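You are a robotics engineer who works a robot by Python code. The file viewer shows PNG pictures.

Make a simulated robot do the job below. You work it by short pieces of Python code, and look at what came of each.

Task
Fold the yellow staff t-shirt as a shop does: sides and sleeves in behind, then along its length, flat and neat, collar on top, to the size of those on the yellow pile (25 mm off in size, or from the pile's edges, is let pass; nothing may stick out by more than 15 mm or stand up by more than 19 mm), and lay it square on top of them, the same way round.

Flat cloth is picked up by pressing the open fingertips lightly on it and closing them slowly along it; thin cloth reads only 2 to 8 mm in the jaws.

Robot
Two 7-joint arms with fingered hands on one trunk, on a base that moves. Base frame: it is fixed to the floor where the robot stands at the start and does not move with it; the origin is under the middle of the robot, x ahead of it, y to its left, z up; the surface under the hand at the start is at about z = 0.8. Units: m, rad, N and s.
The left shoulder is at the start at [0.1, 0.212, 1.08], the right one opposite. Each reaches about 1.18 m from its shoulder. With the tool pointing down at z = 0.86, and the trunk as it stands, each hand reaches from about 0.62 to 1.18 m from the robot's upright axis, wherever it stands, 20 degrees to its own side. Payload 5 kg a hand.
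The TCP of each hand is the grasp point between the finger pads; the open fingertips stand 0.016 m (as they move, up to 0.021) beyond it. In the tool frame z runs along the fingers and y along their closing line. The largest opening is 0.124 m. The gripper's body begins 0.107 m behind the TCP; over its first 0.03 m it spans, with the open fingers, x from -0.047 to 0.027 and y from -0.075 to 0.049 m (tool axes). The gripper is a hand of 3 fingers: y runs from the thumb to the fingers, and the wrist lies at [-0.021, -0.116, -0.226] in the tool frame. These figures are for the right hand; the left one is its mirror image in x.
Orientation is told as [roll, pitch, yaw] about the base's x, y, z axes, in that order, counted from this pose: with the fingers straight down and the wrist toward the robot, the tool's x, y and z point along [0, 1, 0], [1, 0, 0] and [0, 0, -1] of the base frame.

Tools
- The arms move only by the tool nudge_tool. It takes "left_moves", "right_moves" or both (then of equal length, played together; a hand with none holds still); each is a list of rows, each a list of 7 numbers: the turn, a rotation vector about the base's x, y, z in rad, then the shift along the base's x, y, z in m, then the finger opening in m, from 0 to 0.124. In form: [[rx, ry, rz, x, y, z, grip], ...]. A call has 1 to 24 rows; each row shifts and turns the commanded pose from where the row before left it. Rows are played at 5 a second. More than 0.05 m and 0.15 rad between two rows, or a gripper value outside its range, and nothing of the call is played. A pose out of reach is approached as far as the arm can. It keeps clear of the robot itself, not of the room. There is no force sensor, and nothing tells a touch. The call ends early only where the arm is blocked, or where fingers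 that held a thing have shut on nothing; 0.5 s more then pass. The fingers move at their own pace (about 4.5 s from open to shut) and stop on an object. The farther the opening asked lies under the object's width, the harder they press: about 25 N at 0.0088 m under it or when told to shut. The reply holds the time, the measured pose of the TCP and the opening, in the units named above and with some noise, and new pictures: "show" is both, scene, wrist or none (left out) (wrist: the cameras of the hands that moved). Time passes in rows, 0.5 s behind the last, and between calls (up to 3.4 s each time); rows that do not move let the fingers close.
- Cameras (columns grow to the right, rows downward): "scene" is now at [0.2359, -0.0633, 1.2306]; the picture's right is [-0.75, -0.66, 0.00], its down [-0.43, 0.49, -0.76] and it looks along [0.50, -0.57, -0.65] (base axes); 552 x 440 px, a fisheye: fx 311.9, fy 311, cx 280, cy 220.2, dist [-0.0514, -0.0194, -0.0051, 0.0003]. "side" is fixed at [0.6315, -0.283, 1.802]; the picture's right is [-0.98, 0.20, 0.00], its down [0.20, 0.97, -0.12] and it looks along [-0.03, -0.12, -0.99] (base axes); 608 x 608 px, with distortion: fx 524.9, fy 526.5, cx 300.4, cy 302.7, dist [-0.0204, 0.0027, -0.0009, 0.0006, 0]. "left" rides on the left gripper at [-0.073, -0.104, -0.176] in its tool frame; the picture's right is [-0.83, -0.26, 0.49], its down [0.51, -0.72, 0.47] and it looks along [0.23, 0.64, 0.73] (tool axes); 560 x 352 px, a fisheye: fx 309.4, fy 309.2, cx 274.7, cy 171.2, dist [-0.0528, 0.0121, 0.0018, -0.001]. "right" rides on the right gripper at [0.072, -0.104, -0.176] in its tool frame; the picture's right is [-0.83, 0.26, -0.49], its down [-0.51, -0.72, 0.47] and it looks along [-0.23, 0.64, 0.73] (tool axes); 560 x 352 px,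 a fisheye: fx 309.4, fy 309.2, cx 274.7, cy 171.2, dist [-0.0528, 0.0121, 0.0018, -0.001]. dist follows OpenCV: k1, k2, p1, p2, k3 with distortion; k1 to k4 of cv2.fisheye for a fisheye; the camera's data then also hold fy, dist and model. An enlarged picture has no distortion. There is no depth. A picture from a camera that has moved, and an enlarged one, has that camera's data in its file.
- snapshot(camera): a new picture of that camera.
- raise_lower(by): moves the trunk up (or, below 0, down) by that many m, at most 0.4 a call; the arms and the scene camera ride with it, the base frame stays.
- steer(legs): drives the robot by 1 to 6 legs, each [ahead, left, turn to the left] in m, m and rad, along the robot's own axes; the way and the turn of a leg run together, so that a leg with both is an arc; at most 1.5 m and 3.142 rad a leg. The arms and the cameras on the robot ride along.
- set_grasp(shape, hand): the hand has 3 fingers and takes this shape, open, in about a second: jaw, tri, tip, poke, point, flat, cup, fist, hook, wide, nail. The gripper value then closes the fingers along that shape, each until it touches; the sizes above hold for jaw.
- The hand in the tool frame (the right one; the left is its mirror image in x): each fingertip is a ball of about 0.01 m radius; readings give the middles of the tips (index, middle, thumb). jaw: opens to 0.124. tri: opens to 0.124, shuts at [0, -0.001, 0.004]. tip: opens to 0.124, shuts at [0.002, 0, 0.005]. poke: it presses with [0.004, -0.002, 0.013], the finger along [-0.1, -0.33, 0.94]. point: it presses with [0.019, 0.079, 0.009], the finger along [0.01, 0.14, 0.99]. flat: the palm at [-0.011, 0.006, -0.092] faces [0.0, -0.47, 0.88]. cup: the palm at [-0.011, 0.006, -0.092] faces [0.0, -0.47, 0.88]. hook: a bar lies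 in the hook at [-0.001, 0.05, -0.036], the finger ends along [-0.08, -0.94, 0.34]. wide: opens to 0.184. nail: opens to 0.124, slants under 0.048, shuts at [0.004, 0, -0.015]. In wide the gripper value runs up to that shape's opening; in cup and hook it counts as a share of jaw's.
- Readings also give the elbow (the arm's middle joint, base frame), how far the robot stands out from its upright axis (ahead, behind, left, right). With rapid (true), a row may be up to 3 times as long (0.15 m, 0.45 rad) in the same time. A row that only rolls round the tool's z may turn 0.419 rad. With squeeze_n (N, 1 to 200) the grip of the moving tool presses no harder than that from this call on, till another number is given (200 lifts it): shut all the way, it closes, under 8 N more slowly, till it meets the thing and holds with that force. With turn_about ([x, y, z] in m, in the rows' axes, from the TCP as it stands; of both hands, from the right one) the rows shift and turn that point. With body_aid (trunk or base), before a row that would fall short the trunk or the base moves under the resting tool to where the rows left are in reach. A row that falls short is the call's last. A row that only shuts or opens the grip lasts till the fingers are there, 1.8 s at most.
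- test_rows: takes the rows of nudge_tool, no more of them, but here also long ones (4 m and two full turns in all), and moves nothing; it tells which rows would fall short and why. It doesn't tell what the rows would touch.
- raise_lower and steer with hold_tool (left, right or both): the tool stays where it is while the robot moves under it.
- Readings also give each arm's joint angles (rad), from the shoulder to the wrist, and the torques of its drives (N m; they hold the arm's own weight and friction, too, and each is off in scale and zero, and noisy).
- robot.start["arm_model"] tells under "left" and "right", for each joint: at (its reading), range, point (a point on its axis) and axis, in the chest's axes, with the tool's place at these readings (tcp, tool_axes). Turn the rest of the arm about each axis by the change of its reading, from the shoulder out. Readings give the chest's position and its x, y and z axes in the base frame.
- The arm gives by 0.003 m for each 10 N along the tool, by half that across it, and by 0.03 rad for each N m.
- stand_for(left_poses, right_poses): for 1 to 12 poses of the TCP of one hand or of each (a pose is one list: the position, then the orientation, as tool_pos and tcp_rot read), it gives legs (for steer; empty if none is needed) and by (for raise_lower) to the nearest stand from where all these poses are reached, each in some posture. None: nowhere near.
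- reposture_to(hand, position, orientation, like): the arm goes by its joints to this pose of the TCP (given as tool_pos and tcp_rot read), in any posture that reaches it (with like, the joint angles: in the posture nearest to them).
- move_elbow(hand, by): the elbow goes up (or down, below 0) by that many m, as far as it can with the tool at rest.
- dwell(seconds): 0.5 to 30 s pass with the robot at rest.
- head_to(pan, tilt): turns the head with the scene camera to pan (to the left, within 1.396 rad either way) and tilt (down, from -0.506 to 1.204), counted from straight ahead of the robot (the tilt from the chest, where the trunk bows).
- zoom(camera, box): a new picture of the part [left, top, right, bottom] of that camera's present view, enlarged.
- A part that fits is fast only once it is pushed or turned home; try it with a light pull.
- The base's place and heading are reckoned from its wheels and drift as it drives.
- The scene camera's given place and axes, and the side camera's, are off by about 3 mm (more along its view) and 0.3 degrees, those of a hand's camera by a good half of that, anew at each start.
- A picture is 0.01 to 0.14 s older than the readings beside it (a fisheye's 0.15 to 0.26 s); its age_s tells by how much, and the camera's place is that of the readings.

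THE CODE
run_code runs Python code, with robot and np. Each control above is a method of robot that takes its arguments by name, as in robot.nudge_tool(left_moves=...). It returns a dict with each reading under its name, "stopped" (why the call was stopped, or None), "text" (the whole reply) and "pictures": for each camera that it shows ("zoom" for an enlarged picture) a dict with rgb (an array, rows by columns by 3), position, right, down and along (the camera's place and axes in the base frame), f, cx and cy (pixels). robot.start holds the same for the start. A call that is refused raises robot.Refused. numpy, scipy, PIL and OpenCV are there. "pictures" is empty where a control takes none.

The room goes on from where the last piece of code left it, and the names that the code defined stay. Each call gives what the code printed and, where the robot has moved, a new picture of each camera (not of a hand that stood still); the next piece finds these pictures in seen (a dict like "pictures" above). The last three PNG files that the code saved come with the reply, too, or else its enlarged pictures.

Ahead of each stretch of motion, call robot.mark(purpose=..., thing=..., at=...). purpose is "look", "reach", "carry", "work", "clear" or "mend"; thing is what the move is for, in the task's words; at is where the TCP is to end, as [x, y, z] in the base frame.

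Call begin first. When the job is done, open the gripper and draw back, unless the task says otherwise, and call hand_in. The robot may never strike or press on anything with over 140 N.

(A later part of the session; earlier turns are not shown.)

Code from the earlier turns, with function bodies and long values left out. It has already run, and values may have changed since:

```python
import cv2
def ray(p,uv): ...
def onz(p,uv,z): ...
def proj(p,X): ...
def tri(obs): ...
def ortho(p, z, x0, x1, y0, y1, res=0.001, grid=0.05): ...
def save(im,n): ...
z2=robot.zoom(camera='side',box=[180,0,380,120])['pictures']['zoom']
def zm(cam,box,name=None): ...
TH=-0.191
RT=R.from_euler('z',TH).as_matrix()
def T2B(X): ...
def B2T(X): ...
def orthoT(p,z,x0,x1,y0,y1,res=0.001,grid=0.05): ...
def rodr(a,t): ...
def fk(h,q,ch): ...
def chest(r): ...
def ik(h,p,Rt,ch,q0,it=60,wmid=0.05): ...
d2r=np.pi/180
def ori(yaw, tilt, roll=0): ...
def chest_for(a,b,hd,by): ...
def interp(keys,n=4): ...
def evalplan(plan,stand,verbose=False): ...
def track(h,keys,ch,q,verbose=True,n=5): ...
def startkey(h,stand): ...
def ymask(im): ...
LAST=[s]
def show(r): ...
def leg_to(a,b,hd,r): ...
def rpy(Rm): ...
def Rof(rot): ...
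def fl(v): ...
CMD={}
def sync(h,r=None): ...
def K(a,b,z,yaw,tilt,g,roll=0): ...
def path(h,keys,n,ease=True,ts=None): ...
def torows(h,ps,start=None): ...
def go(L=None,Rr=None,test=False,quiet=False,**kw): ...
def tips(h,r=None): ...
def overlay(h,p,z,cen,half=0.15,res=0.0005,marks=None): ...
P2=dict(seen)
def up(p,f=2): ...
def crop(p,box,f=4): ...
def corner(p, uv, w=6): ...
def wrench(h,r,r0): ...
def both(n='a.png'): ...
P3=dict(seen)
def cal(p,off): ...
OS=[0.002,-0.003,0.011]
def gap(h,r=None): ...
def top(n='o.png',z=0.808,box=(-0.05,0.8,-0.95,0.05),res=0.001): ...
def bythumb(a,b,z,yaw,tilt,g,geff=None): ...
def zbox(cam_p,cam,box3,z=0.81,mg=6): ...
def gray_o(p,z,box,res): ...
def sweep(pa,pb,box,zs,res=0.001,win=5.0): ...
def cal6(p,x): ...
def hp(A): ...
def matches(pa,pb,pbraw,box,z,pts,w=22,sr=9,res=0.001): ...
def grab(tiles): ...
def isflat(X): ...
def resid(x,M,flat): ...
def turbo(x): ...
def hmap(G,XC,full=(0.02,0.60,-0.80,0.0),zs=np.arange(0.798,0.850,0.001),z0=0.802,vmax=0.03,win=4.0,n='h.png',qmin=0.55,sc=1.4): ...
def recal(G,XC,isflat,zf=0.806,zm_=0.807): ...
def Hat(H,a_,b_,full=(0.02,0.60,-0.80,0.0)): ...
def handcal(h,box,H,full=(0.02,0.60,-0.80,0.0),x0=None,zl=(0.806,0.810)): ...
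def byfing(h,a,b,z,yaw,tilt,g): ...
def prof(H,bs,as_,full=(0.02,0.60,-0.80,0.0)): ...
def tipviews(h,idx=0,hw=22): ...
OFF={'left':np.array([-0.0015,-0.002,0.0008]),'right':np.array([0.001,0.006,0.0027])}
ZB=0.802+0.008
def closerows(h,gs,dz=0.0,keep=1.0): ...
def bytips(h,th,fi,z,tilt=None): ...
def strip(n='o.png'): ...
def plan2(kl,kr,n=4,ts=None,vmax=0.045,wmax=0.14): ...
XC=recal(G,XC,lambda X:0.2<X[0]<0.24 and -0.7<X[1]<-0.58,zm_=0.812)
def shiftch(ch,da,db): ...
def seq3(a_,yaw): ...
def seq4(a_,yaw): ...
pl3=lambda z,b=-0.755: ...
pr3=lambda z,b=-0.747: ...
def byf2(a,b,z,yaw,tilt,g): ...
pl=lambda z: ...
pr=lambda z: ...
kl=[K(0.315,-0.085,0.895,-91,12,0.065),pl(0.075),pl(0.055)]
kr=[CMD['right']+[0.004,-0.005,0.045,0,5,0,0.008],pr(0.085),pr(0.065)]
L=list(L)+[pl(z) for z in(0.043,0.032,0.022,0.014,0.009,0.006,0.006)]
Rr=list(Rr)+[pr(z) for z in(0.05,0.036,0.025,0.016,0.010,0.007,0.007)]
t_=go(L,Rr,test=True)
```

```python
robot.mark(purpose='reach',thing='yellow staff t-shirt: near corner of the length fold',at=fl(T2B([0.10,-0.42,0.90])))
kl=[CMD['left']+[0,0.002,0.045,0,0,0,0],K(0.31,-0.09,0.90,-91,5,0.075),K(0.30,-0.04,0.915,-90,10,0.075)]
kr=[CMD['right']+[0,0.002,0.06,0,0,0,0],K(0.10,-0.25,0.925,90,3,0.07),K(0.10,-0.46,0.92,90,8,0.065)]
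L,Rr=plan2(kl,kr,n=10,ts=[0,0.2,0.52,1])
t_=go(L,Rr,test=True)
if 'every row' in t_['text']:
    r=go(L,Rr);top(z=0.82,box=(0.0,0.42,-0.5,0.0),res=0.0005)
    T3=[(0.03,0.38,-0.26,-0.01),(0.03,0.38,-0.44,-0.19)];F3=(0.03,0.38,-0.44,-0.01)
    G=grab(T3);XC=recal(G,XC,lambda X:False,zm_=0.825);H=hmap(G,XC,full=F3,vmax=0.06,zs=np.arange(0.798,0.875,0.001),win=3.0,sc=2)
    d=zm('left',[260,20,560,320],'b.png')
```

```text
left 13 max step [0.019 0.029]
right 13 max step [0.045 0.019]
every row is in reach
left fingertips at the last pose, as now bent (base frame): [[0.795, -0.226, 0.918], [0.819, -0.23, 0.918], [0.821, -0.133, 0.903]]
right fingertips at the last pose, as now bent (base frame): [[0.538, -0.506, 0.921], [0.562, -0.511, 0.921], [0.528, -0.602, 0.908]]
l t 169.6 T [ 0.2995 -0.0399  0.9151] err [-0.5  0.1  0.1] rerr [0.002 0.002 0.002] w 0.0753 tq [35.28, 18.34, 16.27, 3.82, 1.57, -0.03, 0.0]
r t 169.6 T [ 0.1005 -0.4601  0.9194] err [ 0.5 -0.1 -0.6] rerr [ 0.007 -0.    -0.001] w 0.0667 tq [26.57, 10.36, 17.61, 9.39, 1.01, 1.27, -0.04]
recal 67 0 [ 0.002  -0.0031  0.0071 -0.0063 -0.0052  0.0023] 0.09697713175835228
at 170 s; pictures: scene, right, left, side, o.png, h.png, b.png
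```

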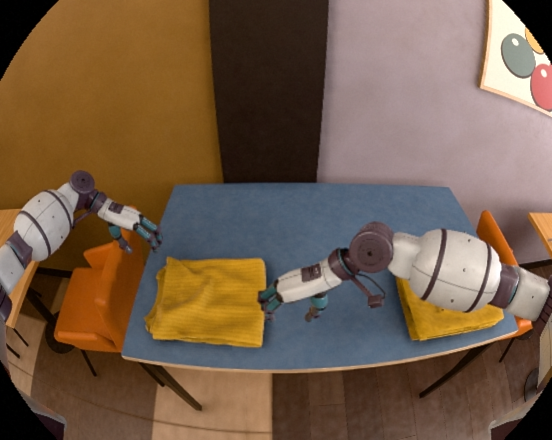

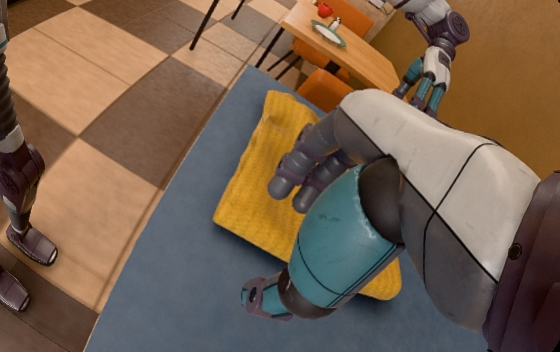

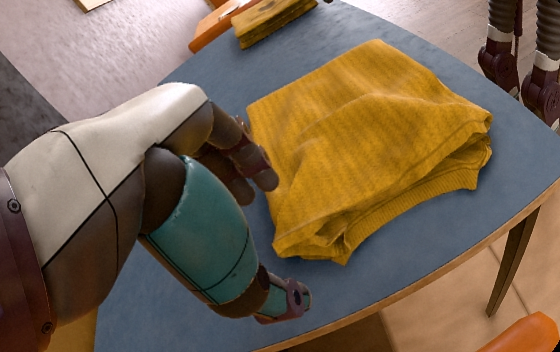

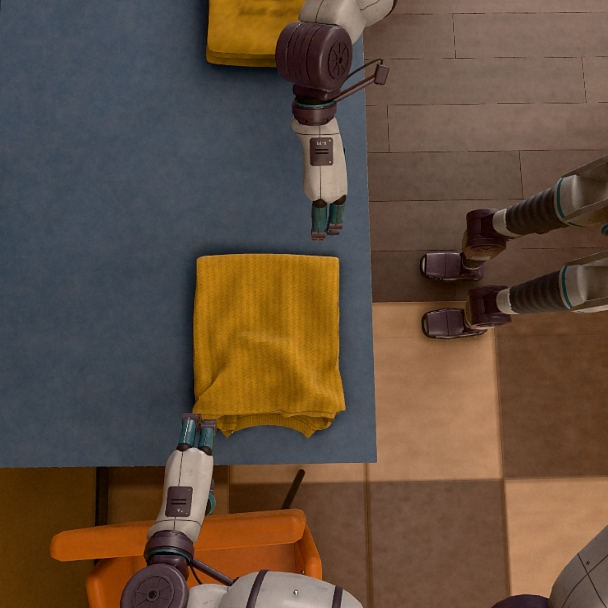

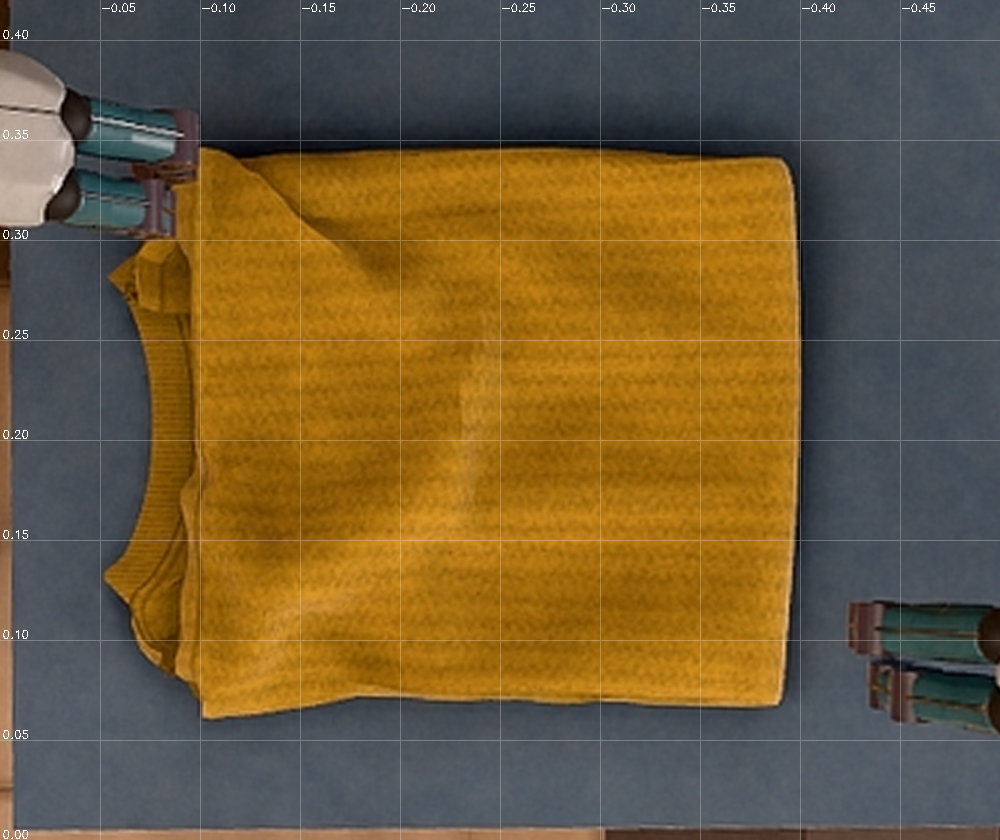

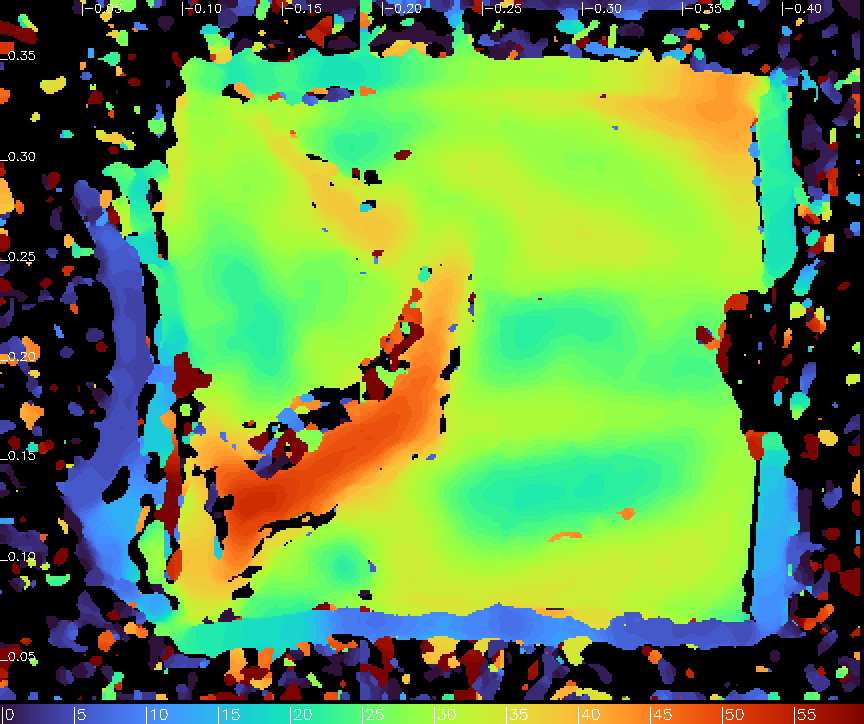

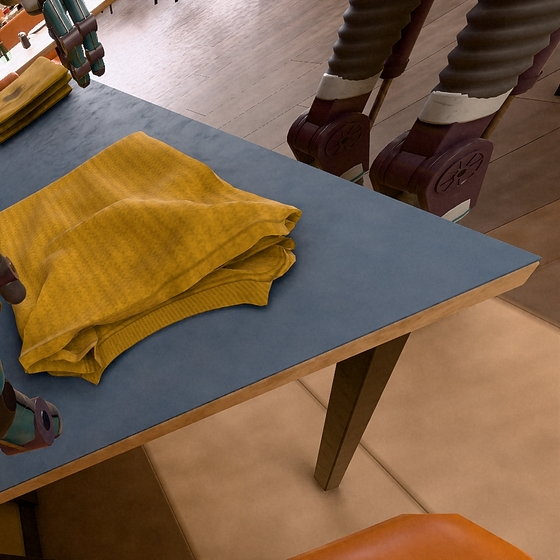

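```python
XC0=np.array([0.0017,-0.0045,0.0062,-0.0051,-0.0051,0.0028])
p2=cal6(P2['scene'],XC0);p3=cal6(P3['scene'],XC0)
zz=cal(zm('side',[195,0,355,80]),OS)
z2c=cal(z2,OS)
save(np.hstack([orthoT(p2,0.845,0.0,0.4,-1.2,-0.74,0.0008),orthoT(z2c,0.845,0.0,0.4,-1.2,-0.74,0.0008)]),'o.png')
A_=gray_o(p2,0.845,(0.08,0.29,-0.92,-0.82),0.001)
for z in np.arange(0.83,0.862,0.004):
    f=lambda p:(lambda A:cv2.GaussianBlur(A,(0,0),3)-cv2.GaussianBlur(A,(0,0),14))(gray_o(p,z,(0.08,0.29,-0.91,-0.83),0.001))
    print(round(z,3),round(float(np.corrcoef(f(p2).ravel(),f(z2c).ravel())[0,1]),3))
```

```text
0.83 0.541
0.834 0.615
0.838 0.682
0.842 0.761
0.846 0.86
0.85 0.945
0.854 0.982
0.858 0.978
0.862 0.94
at 170 s; pictures: o.png
```

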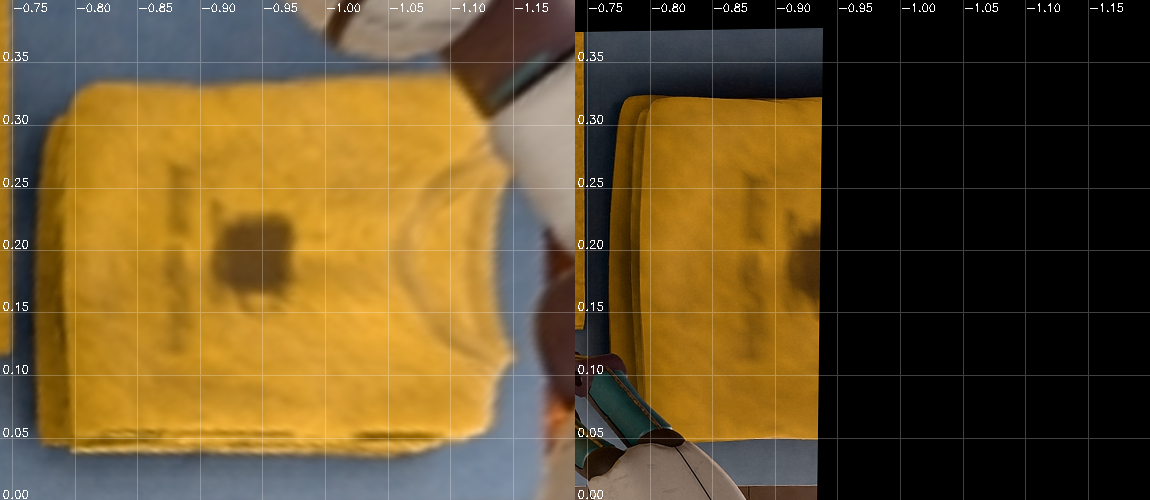

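```python
r=LAST[0];hd=(r['robot x, y, heading'][2]-TH)/d2r
lg=leg_to(-0.385,-0.765,hd,r);lg[2]=0.0;print(lg)
robot.mark(purpose='reach',thing='yellow staff t-shirt: both corners of the length fold',at=fl(T2B([0.305,-0.385,0.82])))
r=robot.steer(legs=[lg],hold_tool='right');show(r);print(r['chest position'])
```

```text
[0.010944963392306287, -0.33980439605036666, 0.0]
stopped: None t 176.8 base [0.0039, -0.7628, -0.201] T [-0.3837 -0.7656]
left T [ 0.304  -0.3796  0.9155] rot [-0.002, -0.171, -1.755] w 0.0753 q [1.082, 0.939, -0.997, 1.182, 2.047, -1.356, -1.555]
right T [ 0.0983 -0.4611  0.92  ] rot [-0.002, -0.145, 1.386] w 0.0667 q [1.154, 0.195, -1.408, 1.707, 1.129, -0.89, -0.197]
[-0.0004, -0.7637, 1.3691]
at 177 s; pictures: scene, left, side
```

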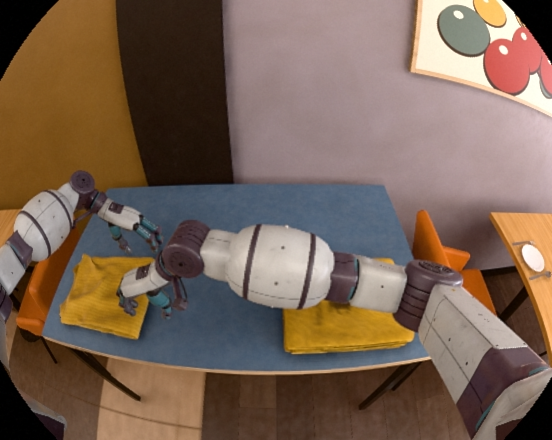

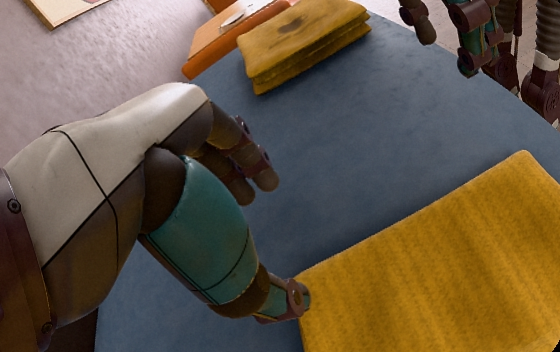

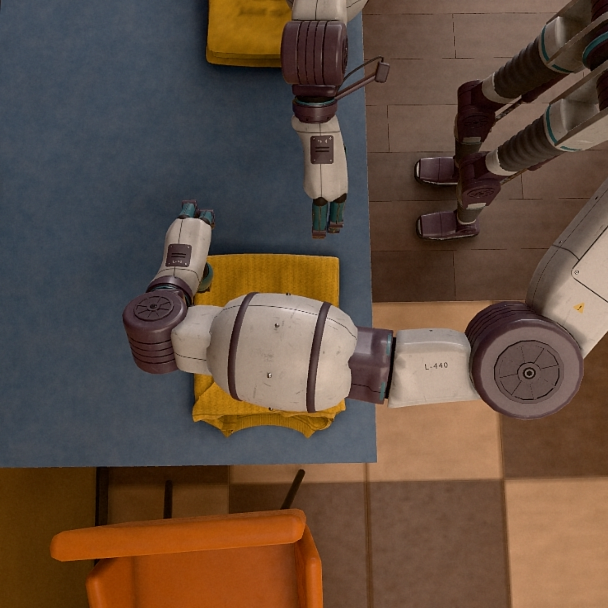

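```python
r=LAST[0]
print(r['text'])
print(CMD)
print(XC,OS,OFF,ZB)
sC=robot.snapshot(camera='scene')['pictures']['scene'];save(sC['rgb'],'s.png')
p=top('o.png',z=0.83,box=(-0.05,0.5,-0.95,0.05))
a=robot.snapshot(camera='left')['pictures']['left'];b=robot.snapshot(camera='right')['pictures']['right']
save(np.hstack([a['rgb'],b['rgb']]),'a.png')
```

```text
clock: 176.8
left_tool_pos: [0.7524, -0.5144, 0.9155]
left_tcp_rot: [-0.002, -0.171, -1.755]
left_width: 0.0753
left_shape: jaw
left_fingertips: [[-0.0081, 0.0469, 0.0046], [0.0159, 0.0479, 0.0054], [0.0006, -0.0485, 0.0027]]
left_joint angles: [1.082, 0.939, -0.997, 1.182, 2.047, -1.356, -1.555]
left_joint torques: [33.93, 18.78, 16.05, 3.37, 1.6, 0.05, -0.06]
left_elbow: [0.3819, -0.249, 1.1899]
right_tool_pos: [0.535, -0.5554, 0.92]
right_tcp_rot: [-0.002, -0.145, 1.386]
right_width: 0.0667
right_shape: jaw
right_fingertips: [[0.0079, 0.0424, 0.0047], [-0.0168, 0.043, 0.005], [-0.0003, -0.0438, 0.005]]
right_joint angles: [1.154, 0.195, -1.408, 1.707, 1.129, -0.89, -0.197]
right_joint torques: [31.43, -5.76, 17.75, 10.89, 0.55, 1.77, -0.07]
right_elbow: [0.355, -1.111, 1.1011]
trunk travel left (down, up): [-0.548, 0.015]
robot x, y, heading: [0.0039, -0.7628, -0.201]
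stands out: [0.74, 0.26, 0.69, 0.34]
chest position: [-0.0004, -0.7637, 1.3691]
chest axes: [[0.964, -0.1952, -0.1807], [0.1985, 0.9801, 0.0001], [0.1771, -0.036, 0.9835]]
head pan, tilt: [0.002, 0.75]
{'left': array([  0.3  ,  -0.04 ,   0.915, -90.   ,  10.   ,   0.   ,   0.075]), 'right': array([ 0.1  , -0.46 ,  0.92 , 90.   ,  8.   ,  0.   ,  0.065])}
[ 0.002  -0.0031  0.0071 -0.0063 -0.0052  0.0023] [0.002, -0.003, 0.011] {'left': array([-0.0015, -0.002 ,  0.0008]), 'right': array([0.001 , 0.006 , 0.0027])} 0.81
at 177 s; pictures: s.png, o.png, a.png
```

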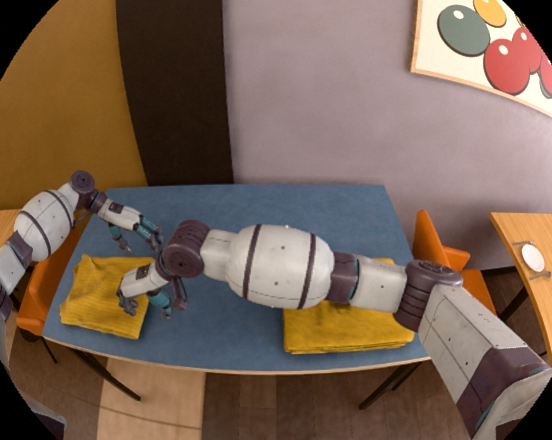

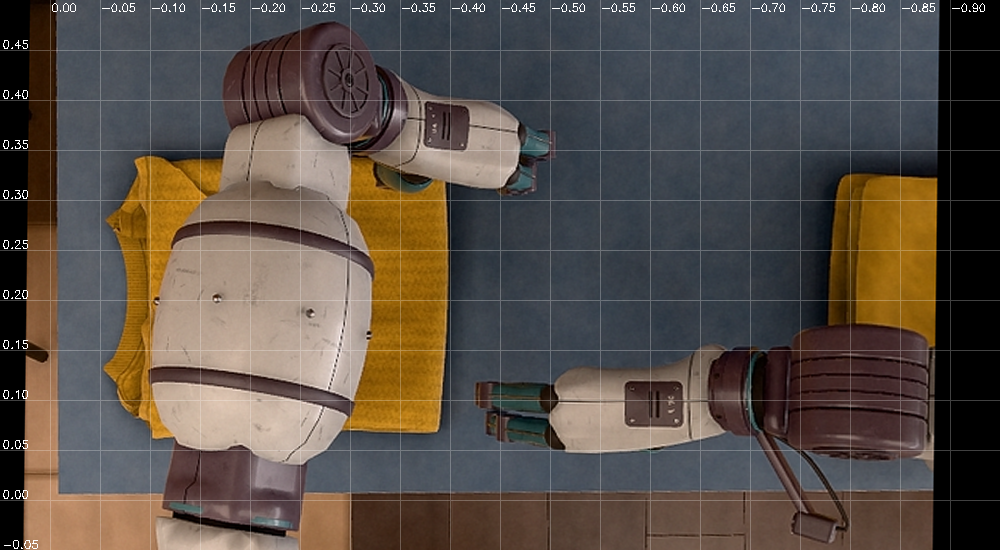

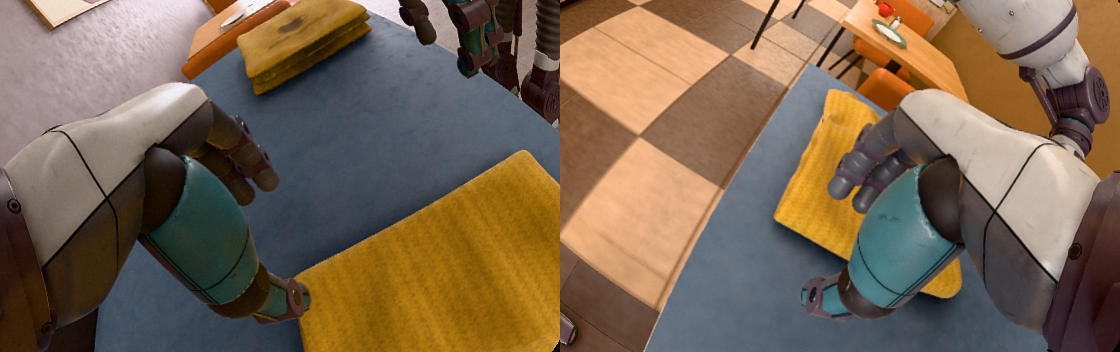

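```python
sync('left');sync('right');CMD['left'][6]=0.075;CMD['right'][6]=0.065
print(CMD)
sS=robot.snapshot(camera='side')['pictures']['side']
ims=[]
for h in('left','right'):
    t=tips(h);print(h,t)
    c=t.mean(0)
    u=proj(cal(sS,OS),T2B(c));u=np.ravel(u)
    p=zm('side',[u[0]-50,u[1]-50,u[0]+50,u[1]+50]);q=cal(p,OS);im=p['rgb'].copy()
    for x in t:
        v=np.ravel(proj(q,T2B(x)));rad=0.01*q['f']/np.linalg.norm(T2B(x)-q['position'])
        cv2.circle(im,(int(v[0]),int(v[1])),int(rad),(255,0,0),1)
    ims.append(im)
save(np.hstack(ims),'a.png')
```

```text
{'left': array([  0.304 ,  -0.3796,   0.9155, -89.6301,   9.7976,  -0.1129,
         0.075 ]), 'right': array([ 0.0983, -0.4611,  0.92  , 90.3389,  8.3079, -0.1134,  0.065 ])}
left [[ 0.2962 -0.4266  0.919 ]
 [ 0.3202 -0.4276  0.9183]
 [ 0.3043 -0.3323  0.9046]]
right [[ 0.0902 -0.4185  0.9215]
 [ 0.1149 -0.4177  0.9213]
 [ 0.0989 -0.5037  0.9087]]
at 177 s; pictures: a.png
```

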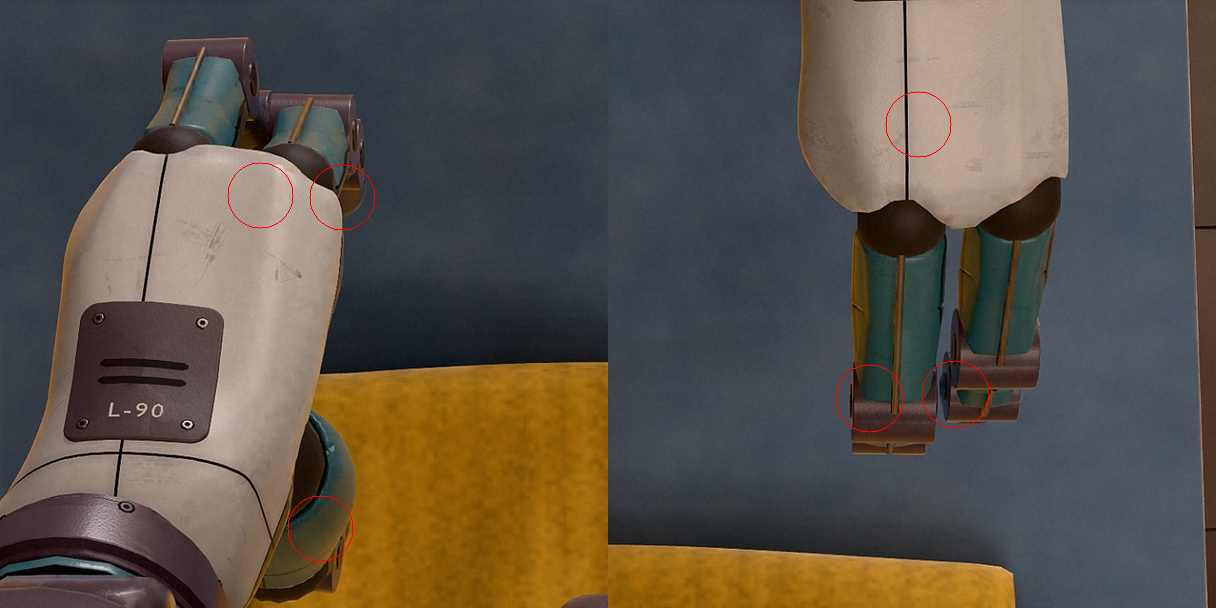

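```python
gl=0.040;gr=0.040
PL=byf2(0.309,-0.417,0.812,-90,-6.5,gl)   # fingers outer on the table
PR=bythumb(0.104,-0.406,0.8135,90,10.5,gr)
print(PL,PR)
hl=PL.copy();hl[2]+=0.045;hr=PR.copy();hr[2]+=0.045
L,Rr=plan2([hl],[hr],n=6)
t=go(L,Rr,test=True)
```

```text
[  0.309   -0.3878   0.8204 -90.      -6.5      0.       0.04  ] [ 0.104  -0.3775  0.8218 90.     10.5     0.      0.04  ]
left 6 max step [0.013 0.073]
right 6 max step [0.025 0.01 ]
every row is in reach
left fingertips at the last pose, as now bent (base frame): [[0.74, -0.567, 0.855], [0.763, -0.573, 0.854], [0.766, -0.475, 0.867]]
right fingertips at the last pose, as now bent (base frame): [[0.557, -0.431, 0.869], [0.581, -0.435, 0.869], [0.549, -0.516, 0.854]]
at 177 s; pictures: scene, side
```

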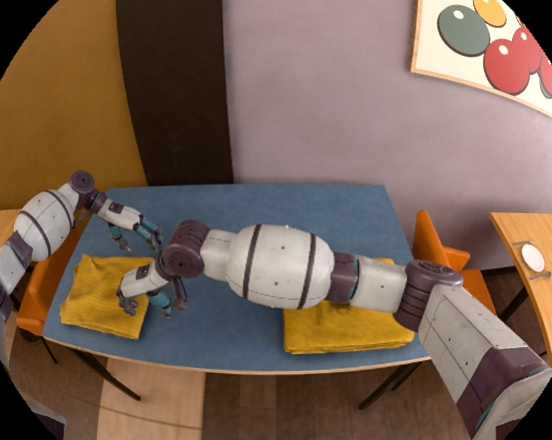

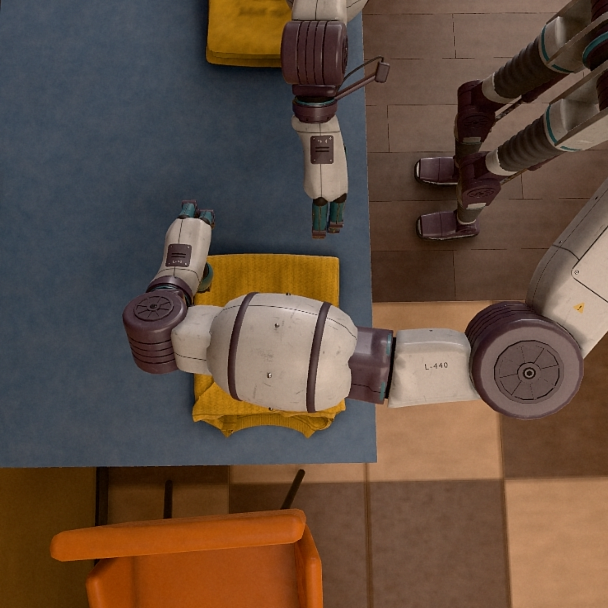

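```python
robot.mark(purpose='reach',thing='yellow staff t-shirt, both corners of its length fold',at=list(T2B(PL[:3])))
r=go(L,Rr)
print(tips('left'),tips('right'))
a,b=both()
ims=[]
for h,p in(('left',a),('right',b)):
    ims.append(overlay(h,robot.snapshot(camera=h)['pictures'][h],0.815,CMD[h][:2],half=0.1,res=0.0004))
save(np.hstack(ims),'b.png')
```

```text
l t 178.5 T [ 0.3092 -0.3877  0.865 ] err [ 0.2  0.  -0.4] rerr [-0.001  0.003 -0.002] w 0.0429 tq [35.35, 16.53, 16.93, 3.1, 1.28, 0.13, -0.13]
r t 178.5 T [ 0.105  -0.3775  0.8667] err [ 1.   0.  -0.1] rerr [-0.    -0.002 -0.001] w 0.0398 tq [30.96, -10.15, 16.99, 11.96, 0.66, 1.79, -0.03]
[[ 0.3002 -0.4165  0.8574]
 [ 0.3256 -0.4171  0.8561]
 [ 0.3094 -0.3563  0.8657]] [[ 0.0962 -0.3487  0.8669]
 [ 0.1209 -0.3477  0.8669]
 [ 0.1043 -0.4064  0.857 ]]
Traceback (most recent call last):
  File "code93", line 8, in <module>
    save(np.hstack(ims),'b.png')
         ~~~~~~~~~^^^^^
ValueError: all the input array dimensions except for the concatenation axis must match exactly, but along dimension 0, the array at index 0 has size 501 and the array at index 1 has size 500
at 179 s; pictures: scene, right, left, side, a.png
```

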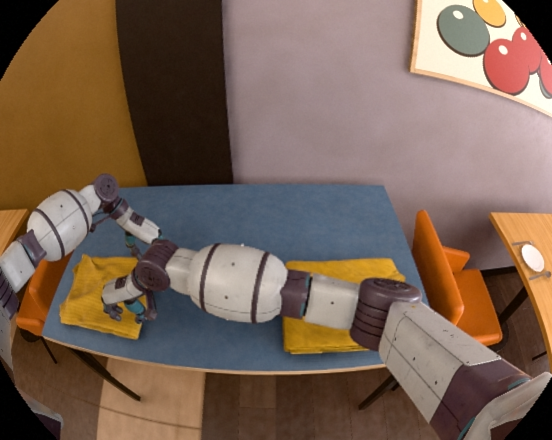

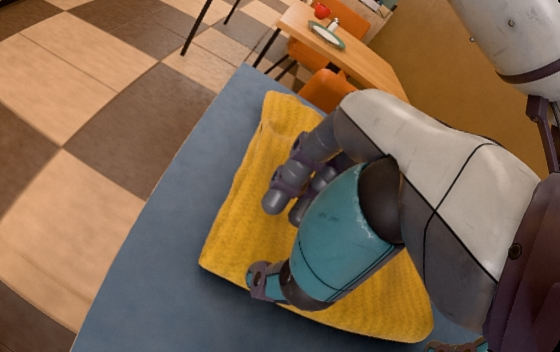

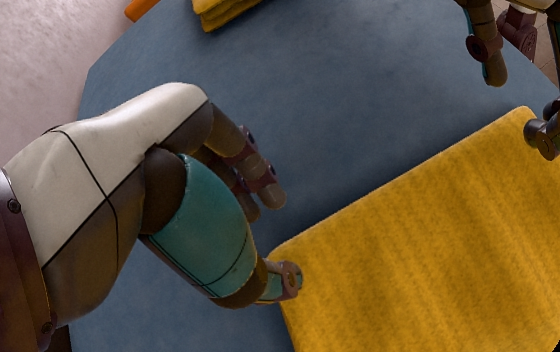

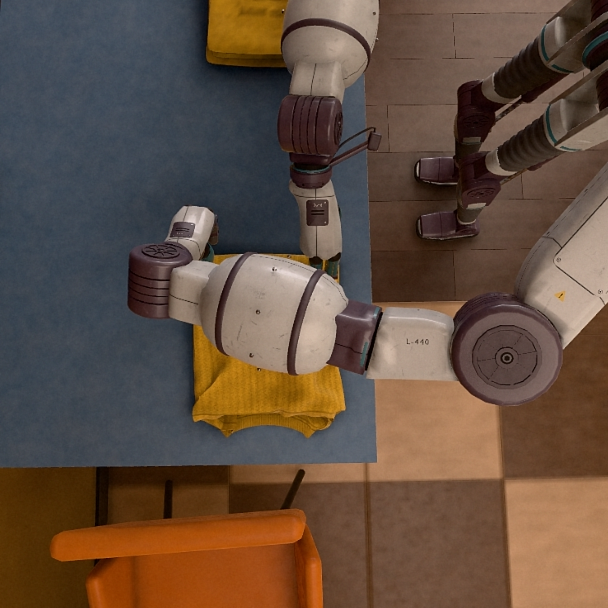

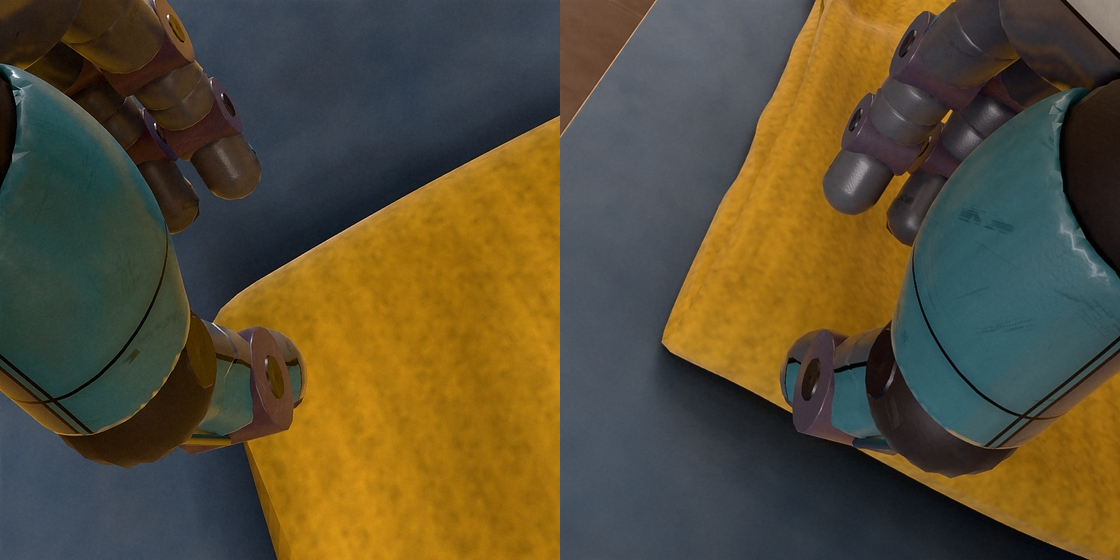

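```python
ims=[]
for h,z in(('left',0.828),('right',0.82)):
    ims.append(overlay(h,robot.snapshot(camera=h)['pictures'][h],z,CMD[h][:2],half=0.1,res=0.0004)[:500,:500])
save(np.hstack(ims),'b.png')
```

```text
at 179 s; pictures: b.png
```

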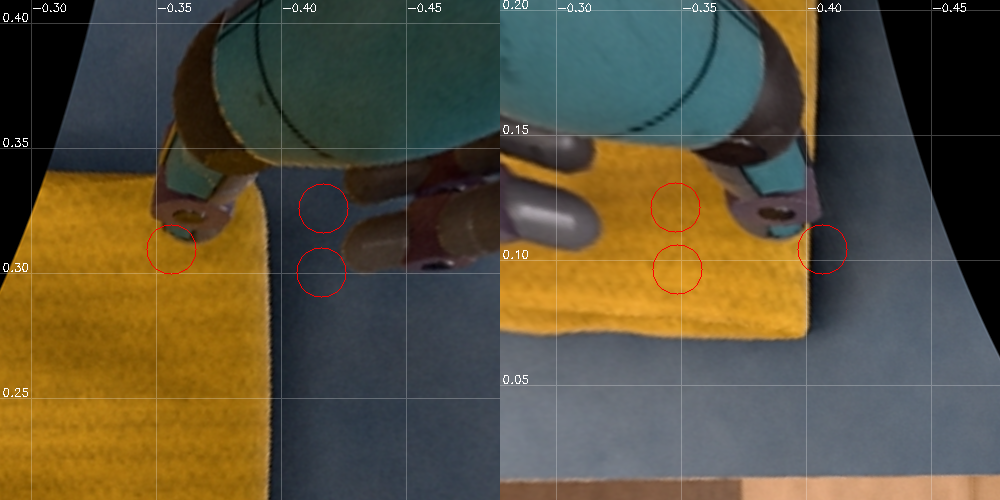

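```python
r0=LAST[0]
PL=byf2(0.303,-0.415,0.812,-90,-6.5,gl)
PR=bythumb(0.104,-0.417,0.8135,90,10.5,gr)
m1=PL.copy();m1[2]+=0.032;m2=PR.copy();m2[2]+=0.030
e1=PL.copy();e1[2]+=0.003;e2=PR.copy();e2[2]+=0.003
L,Rr=plan2([m1,e1],[m2,e2],n=7)
r=go(L,Rr)
for h in('left','right'): print(tips(h),wrench(h,r,r0))
a,b=both()
```

```text
l t 180.3 T [ 0.3039 -0.3852  0.8229] err [ 0.9  0.5 -0.5] rerr [-0.001  0.003 -0.002] w 0.0413 tq [35.23, 16.5, 15.69, 3.67, 1.13, 0.05, -0.03]
r t 180.3 T [ 0.1048 -0.3886  0.8249] err [ 0.8 -0.   0.1] rerr [ 0.002 -0.002 -0.001] w 0.0402 tq [31.15, -10.92, 16.57, 12.36, 0.71, 1.66, -0.06]
[[ 0.2961 -0.4143  0.8152]
 [ 0.3202 -0.4145  0.814 ]
 [ 0.3039 -0.3537  0.823 ]] [0.4187 0.0705 0.6205]
[[ 0.0956 -0.358   0.826 ]
 [ 0.1207 -0.3587  0.8251]
 [ 0.1041 -0.4175  0.8151]] [ 0.6457  0.0272 -0.3071]
at 180 s; pictures: scene, right, left, side, a.png
```

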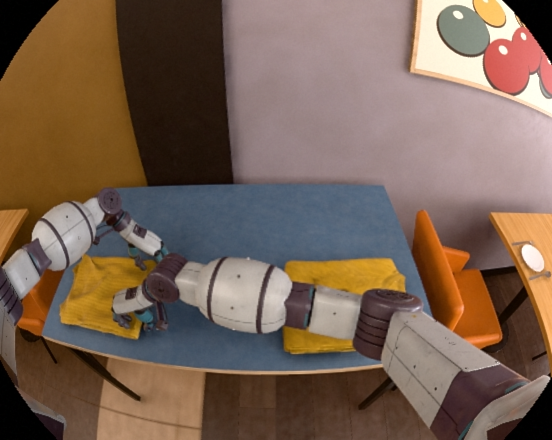

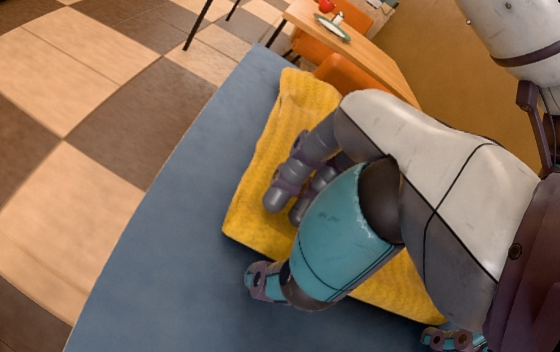

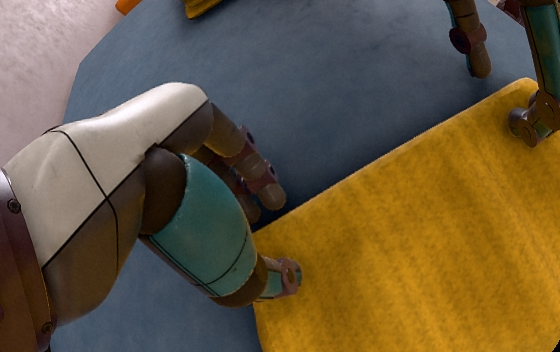

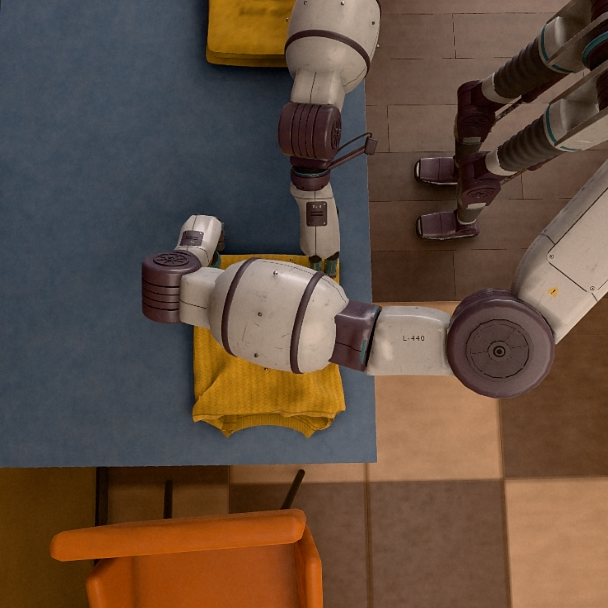

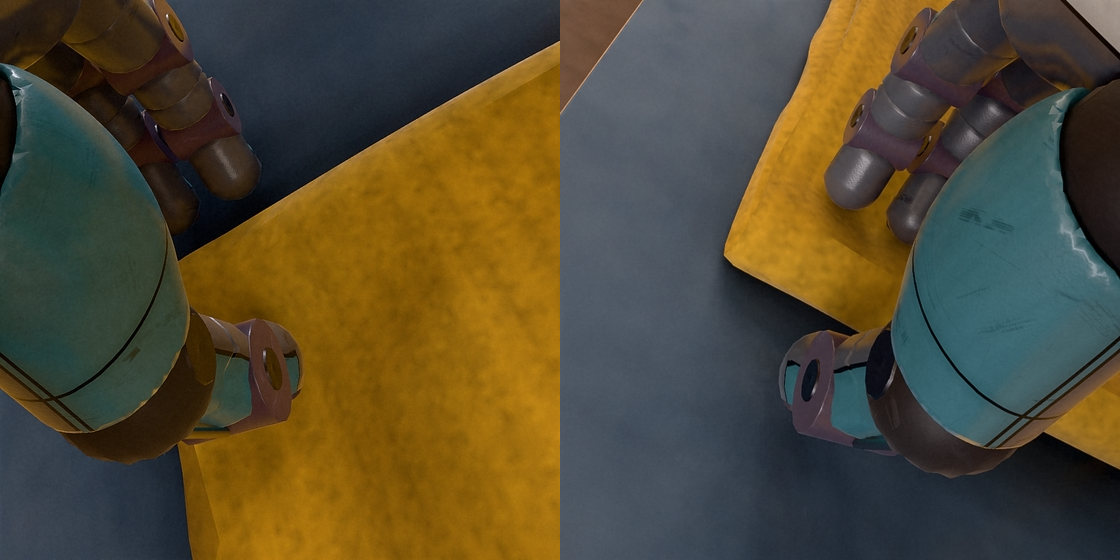

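```python
r1=LAST[0]
l=CMD['left'].copy();l[2]-=0.005;rr=CMD['right'].copy();rr[2]-=0.005
r=go([l],[rr])
for h in('left','right'): print(tips(h),wrench(h,r,r0),wrench(h,r,r1))
a,b=both()
```

```text
l t 181.1 T [ 0.3034 -0.3867  0.8196] err [ 0.4 -1.   1.2] rerr [ 0.001  0.002 -0.001] w 0.0386 tq [33.49, 16.5, 14.6, 2.96, 0.88, 0.11, -0.13]
r t 181.1 T [ 0.1048 -0.3888  0.8209] err [ 0.8 -0.2  1.1] rerr [ 0.002 -0.004  0.   ] w 0.0402 tq [29.44, -10.4, 15.09, 11.28, 0.78, 1.2, -0.12]
[[ 0.2957 -0.4158  0.8119]
 [ 0.3198 -0.416   0.8107]
 [ 0.3035 -0.3559  0.8191]] [ 0.268  -0.2162  3.2858] [-0.1527 -0.2857  2.6718]
[[ 0.0953 -0.3588  0.8217]
 [ 0.1207 -0.3589  0.8212]
 [ 0.1042 -0.4177  0.8111]] [ 1.3413 -0.1725  2.574 ] [ 0.6954 -0.2034  2.8811]
at 181 s; pictures: scene, right, left, side, a.png
```

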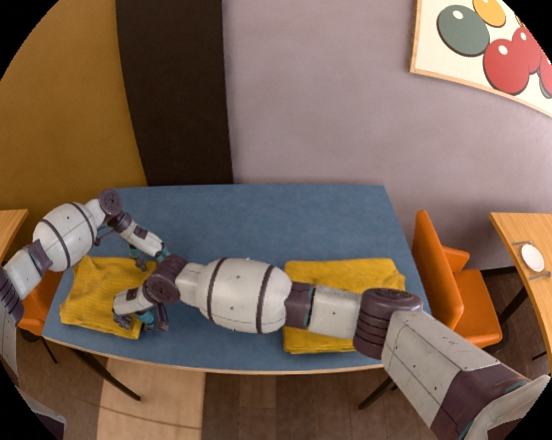

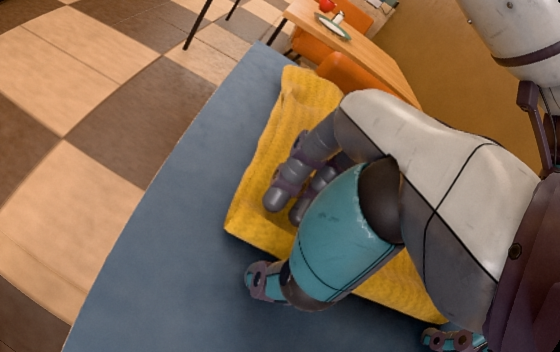

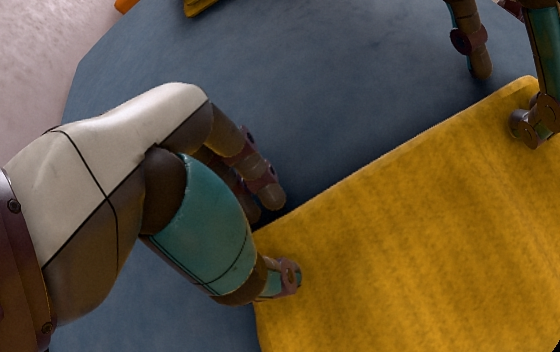

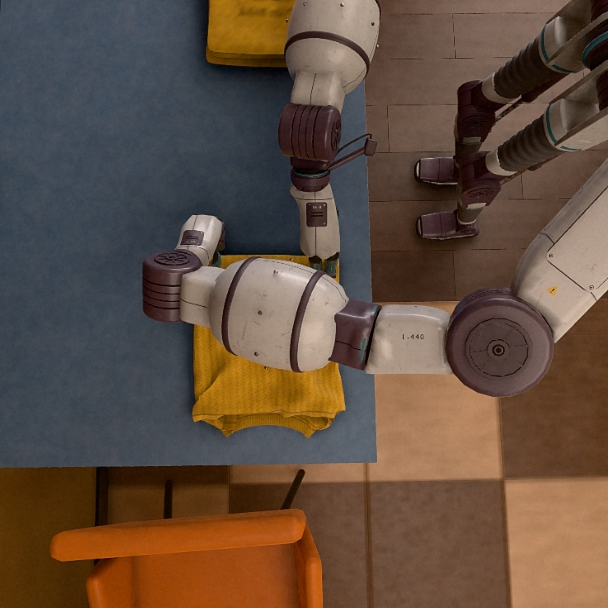

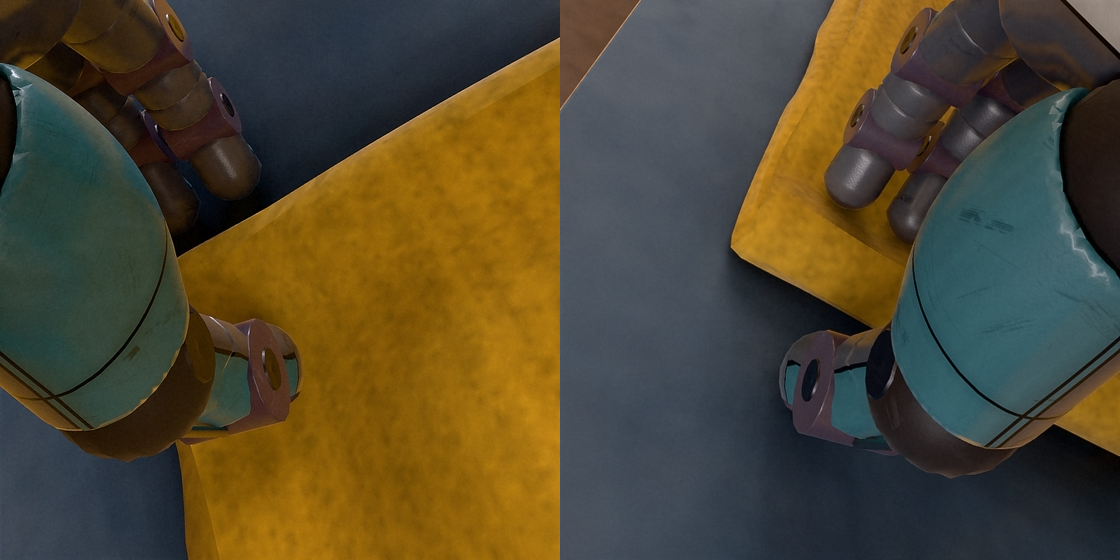

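```python
def tipcmd(h,c):
    M=RT.T@ori(c[3],c[4]);g=c[6]
    return c[:3]+M@np.array([0,-(g/2+0.0095),0.003]),c[:3]+M@np.array([0,g/2+0.010,0.005])
thL,fiL=tipcmd('left',CMD['left']);thR,fiR=tipcmd('right',CMD['right'])
print(thL,fiL,thR,fiR)
gs=[0.035,0.030,0.025,0.020,0.015,0.010]
L=[];Rr=[]
for i,g_ in enumerate(gs):
    D=g_+0.0195;f=(i+1)/len(gs)
    dzl=(thL[2]-fiL[2])-0.0005*f; dzr=(fiR[2]-thR[2])-0.0025*f
    tl=-np.degrees(np.arcsin(dzl/D))+np.degrees(0.002/D); tr=np.degrees(np.arcsin(dzr/D))+np.degrees(0.002/D)
    L.append(bythumb(thL[0],thL[1],fiL[2]+dzl-0.001*f,-90,tl,g_))
    Rr.append(byf2(fiR[0],fiR[1],thR[2]+dzr-0.001*f,90,tr,g_))
print(np.array(L),np.array(Rr))
t=go(L,Rr,test=True)
```

```text
[ 0.303  -0.3561  0.8187] [ 0.303 -0.415  0.81 ] [ 0.104  -0.417   0.8115] [ 0.104  -0.3581  0.8204]
[[  0.303   -0.3833   0.8182 -90.      -7.0185   0.       0.035 ]
 [  0.303   -0.3808   0.8179 -90.      -7.6386   0.       0.03  ]
 [  0.303   -0.3783   0.8177 -90.      -8.401    0.       0.025 ]
 [  0.303   -0.3758   0.8175 -90.      -9.3614   0.       0.02  ]
 [  0.303   -0.3734   0.8173 -90.     -10.6096   0.       0.015 ]
 [  0.303   -0.3709   0.8171 -90.     -12.3004   0.       0.01  ]] [[ 0.104  -0.3861  0.8194 90.     11.0325  0.      0.035 ]
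 [ 0.104  -0.3836  0.8191 90.     11.6663  0.      0.03  ]
 [ 0.104  -0.3812  0.8187 90.     12.4433  0.      0.025 ]
 [ 0.104  -0.3787  0.8183 90.     13.4181  0.      0.02  ]
 [ 0.104  -0.3763  0.8179 90.     14.6774  0.      0.015 ]
 [ 0.104  -0.3739  0.8174 90.     16.3676  0.      0.01  ]]
left 6 max step [0.002 0.03 ]
right 6 max step [0.002 0.029]
every row is in reach
left fingertips at the last pose, as now bent (base frame): [[0.741, -0.532, 0.805], [0.764, -0.537, 0.805], [0.76, -0.476, 0.819]]
right fingertips at the last pose, as now bent (base frame): [[0.555, -0.44, 0.821], [0.579, -0.445, 0.82], [0.553, -0.499, 0.804]]
at 181 s; pictures: scene, side
```

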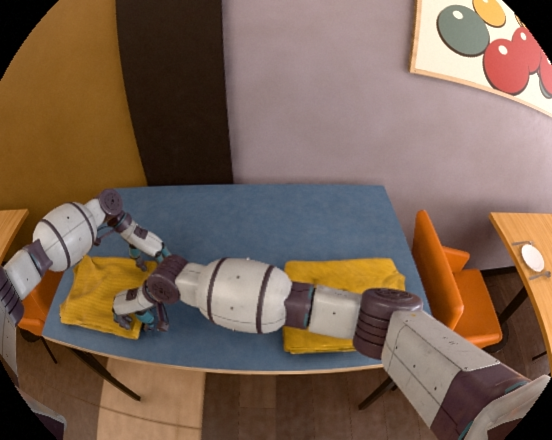

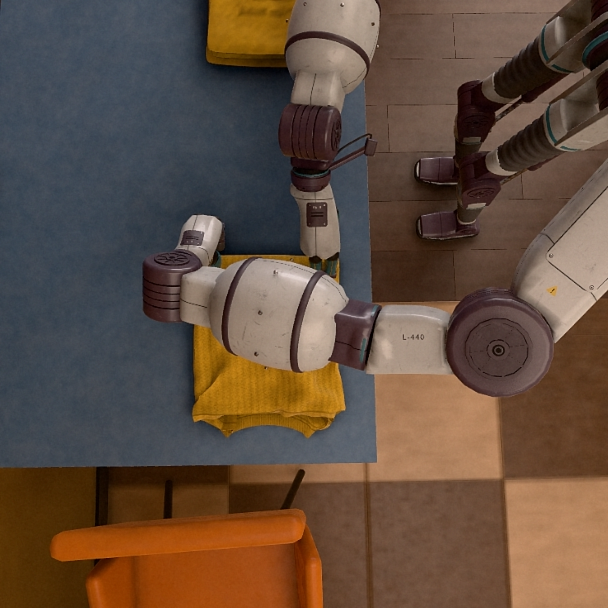

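```python
r=go(L,Rr)
for h in('left','right'): print(tips(h),wrench(h,r,r0),gap(h))
a,b=both()
```

```text
l t 183.0 T [ 0.3041 -0.3728  0.8188] err [ 1.1 -1.9  1.7] rerr [-0.004  0.002 -0.001] w 0.0129 tq [33.71, 17.68, 14.65, 1.82, 0.18, 0.1, -0.17]
r t 183.0 T [ 0.1049 -0.3742  0.8187] err [ 0.9 -0.2  1.3] rerr [0.    0.002 0.001] w 0.0129 tq [28.79, -10.07, 14.98, 12.08, 0.77, 1.54, -0.11]
[[ 0.2952 -0.3855  0.8133]
 [ 0.3207 -0.3854  0.8124]
 [ 0.3033 -0.3602  0.8202]] [-0.6377 -2.3901  3.9381] [27.5 31.6]
[[ 0.0959 -0.3601  0.8181]
 [ 0.121  -0.361   0.8188]
 [ 0.1027 -0.3806  0.817 ]] [ 1.4127 -1.0448  2.6798] [21.6 26.9]
at 183 s; pictures: scene, right, left, side, a.png
```

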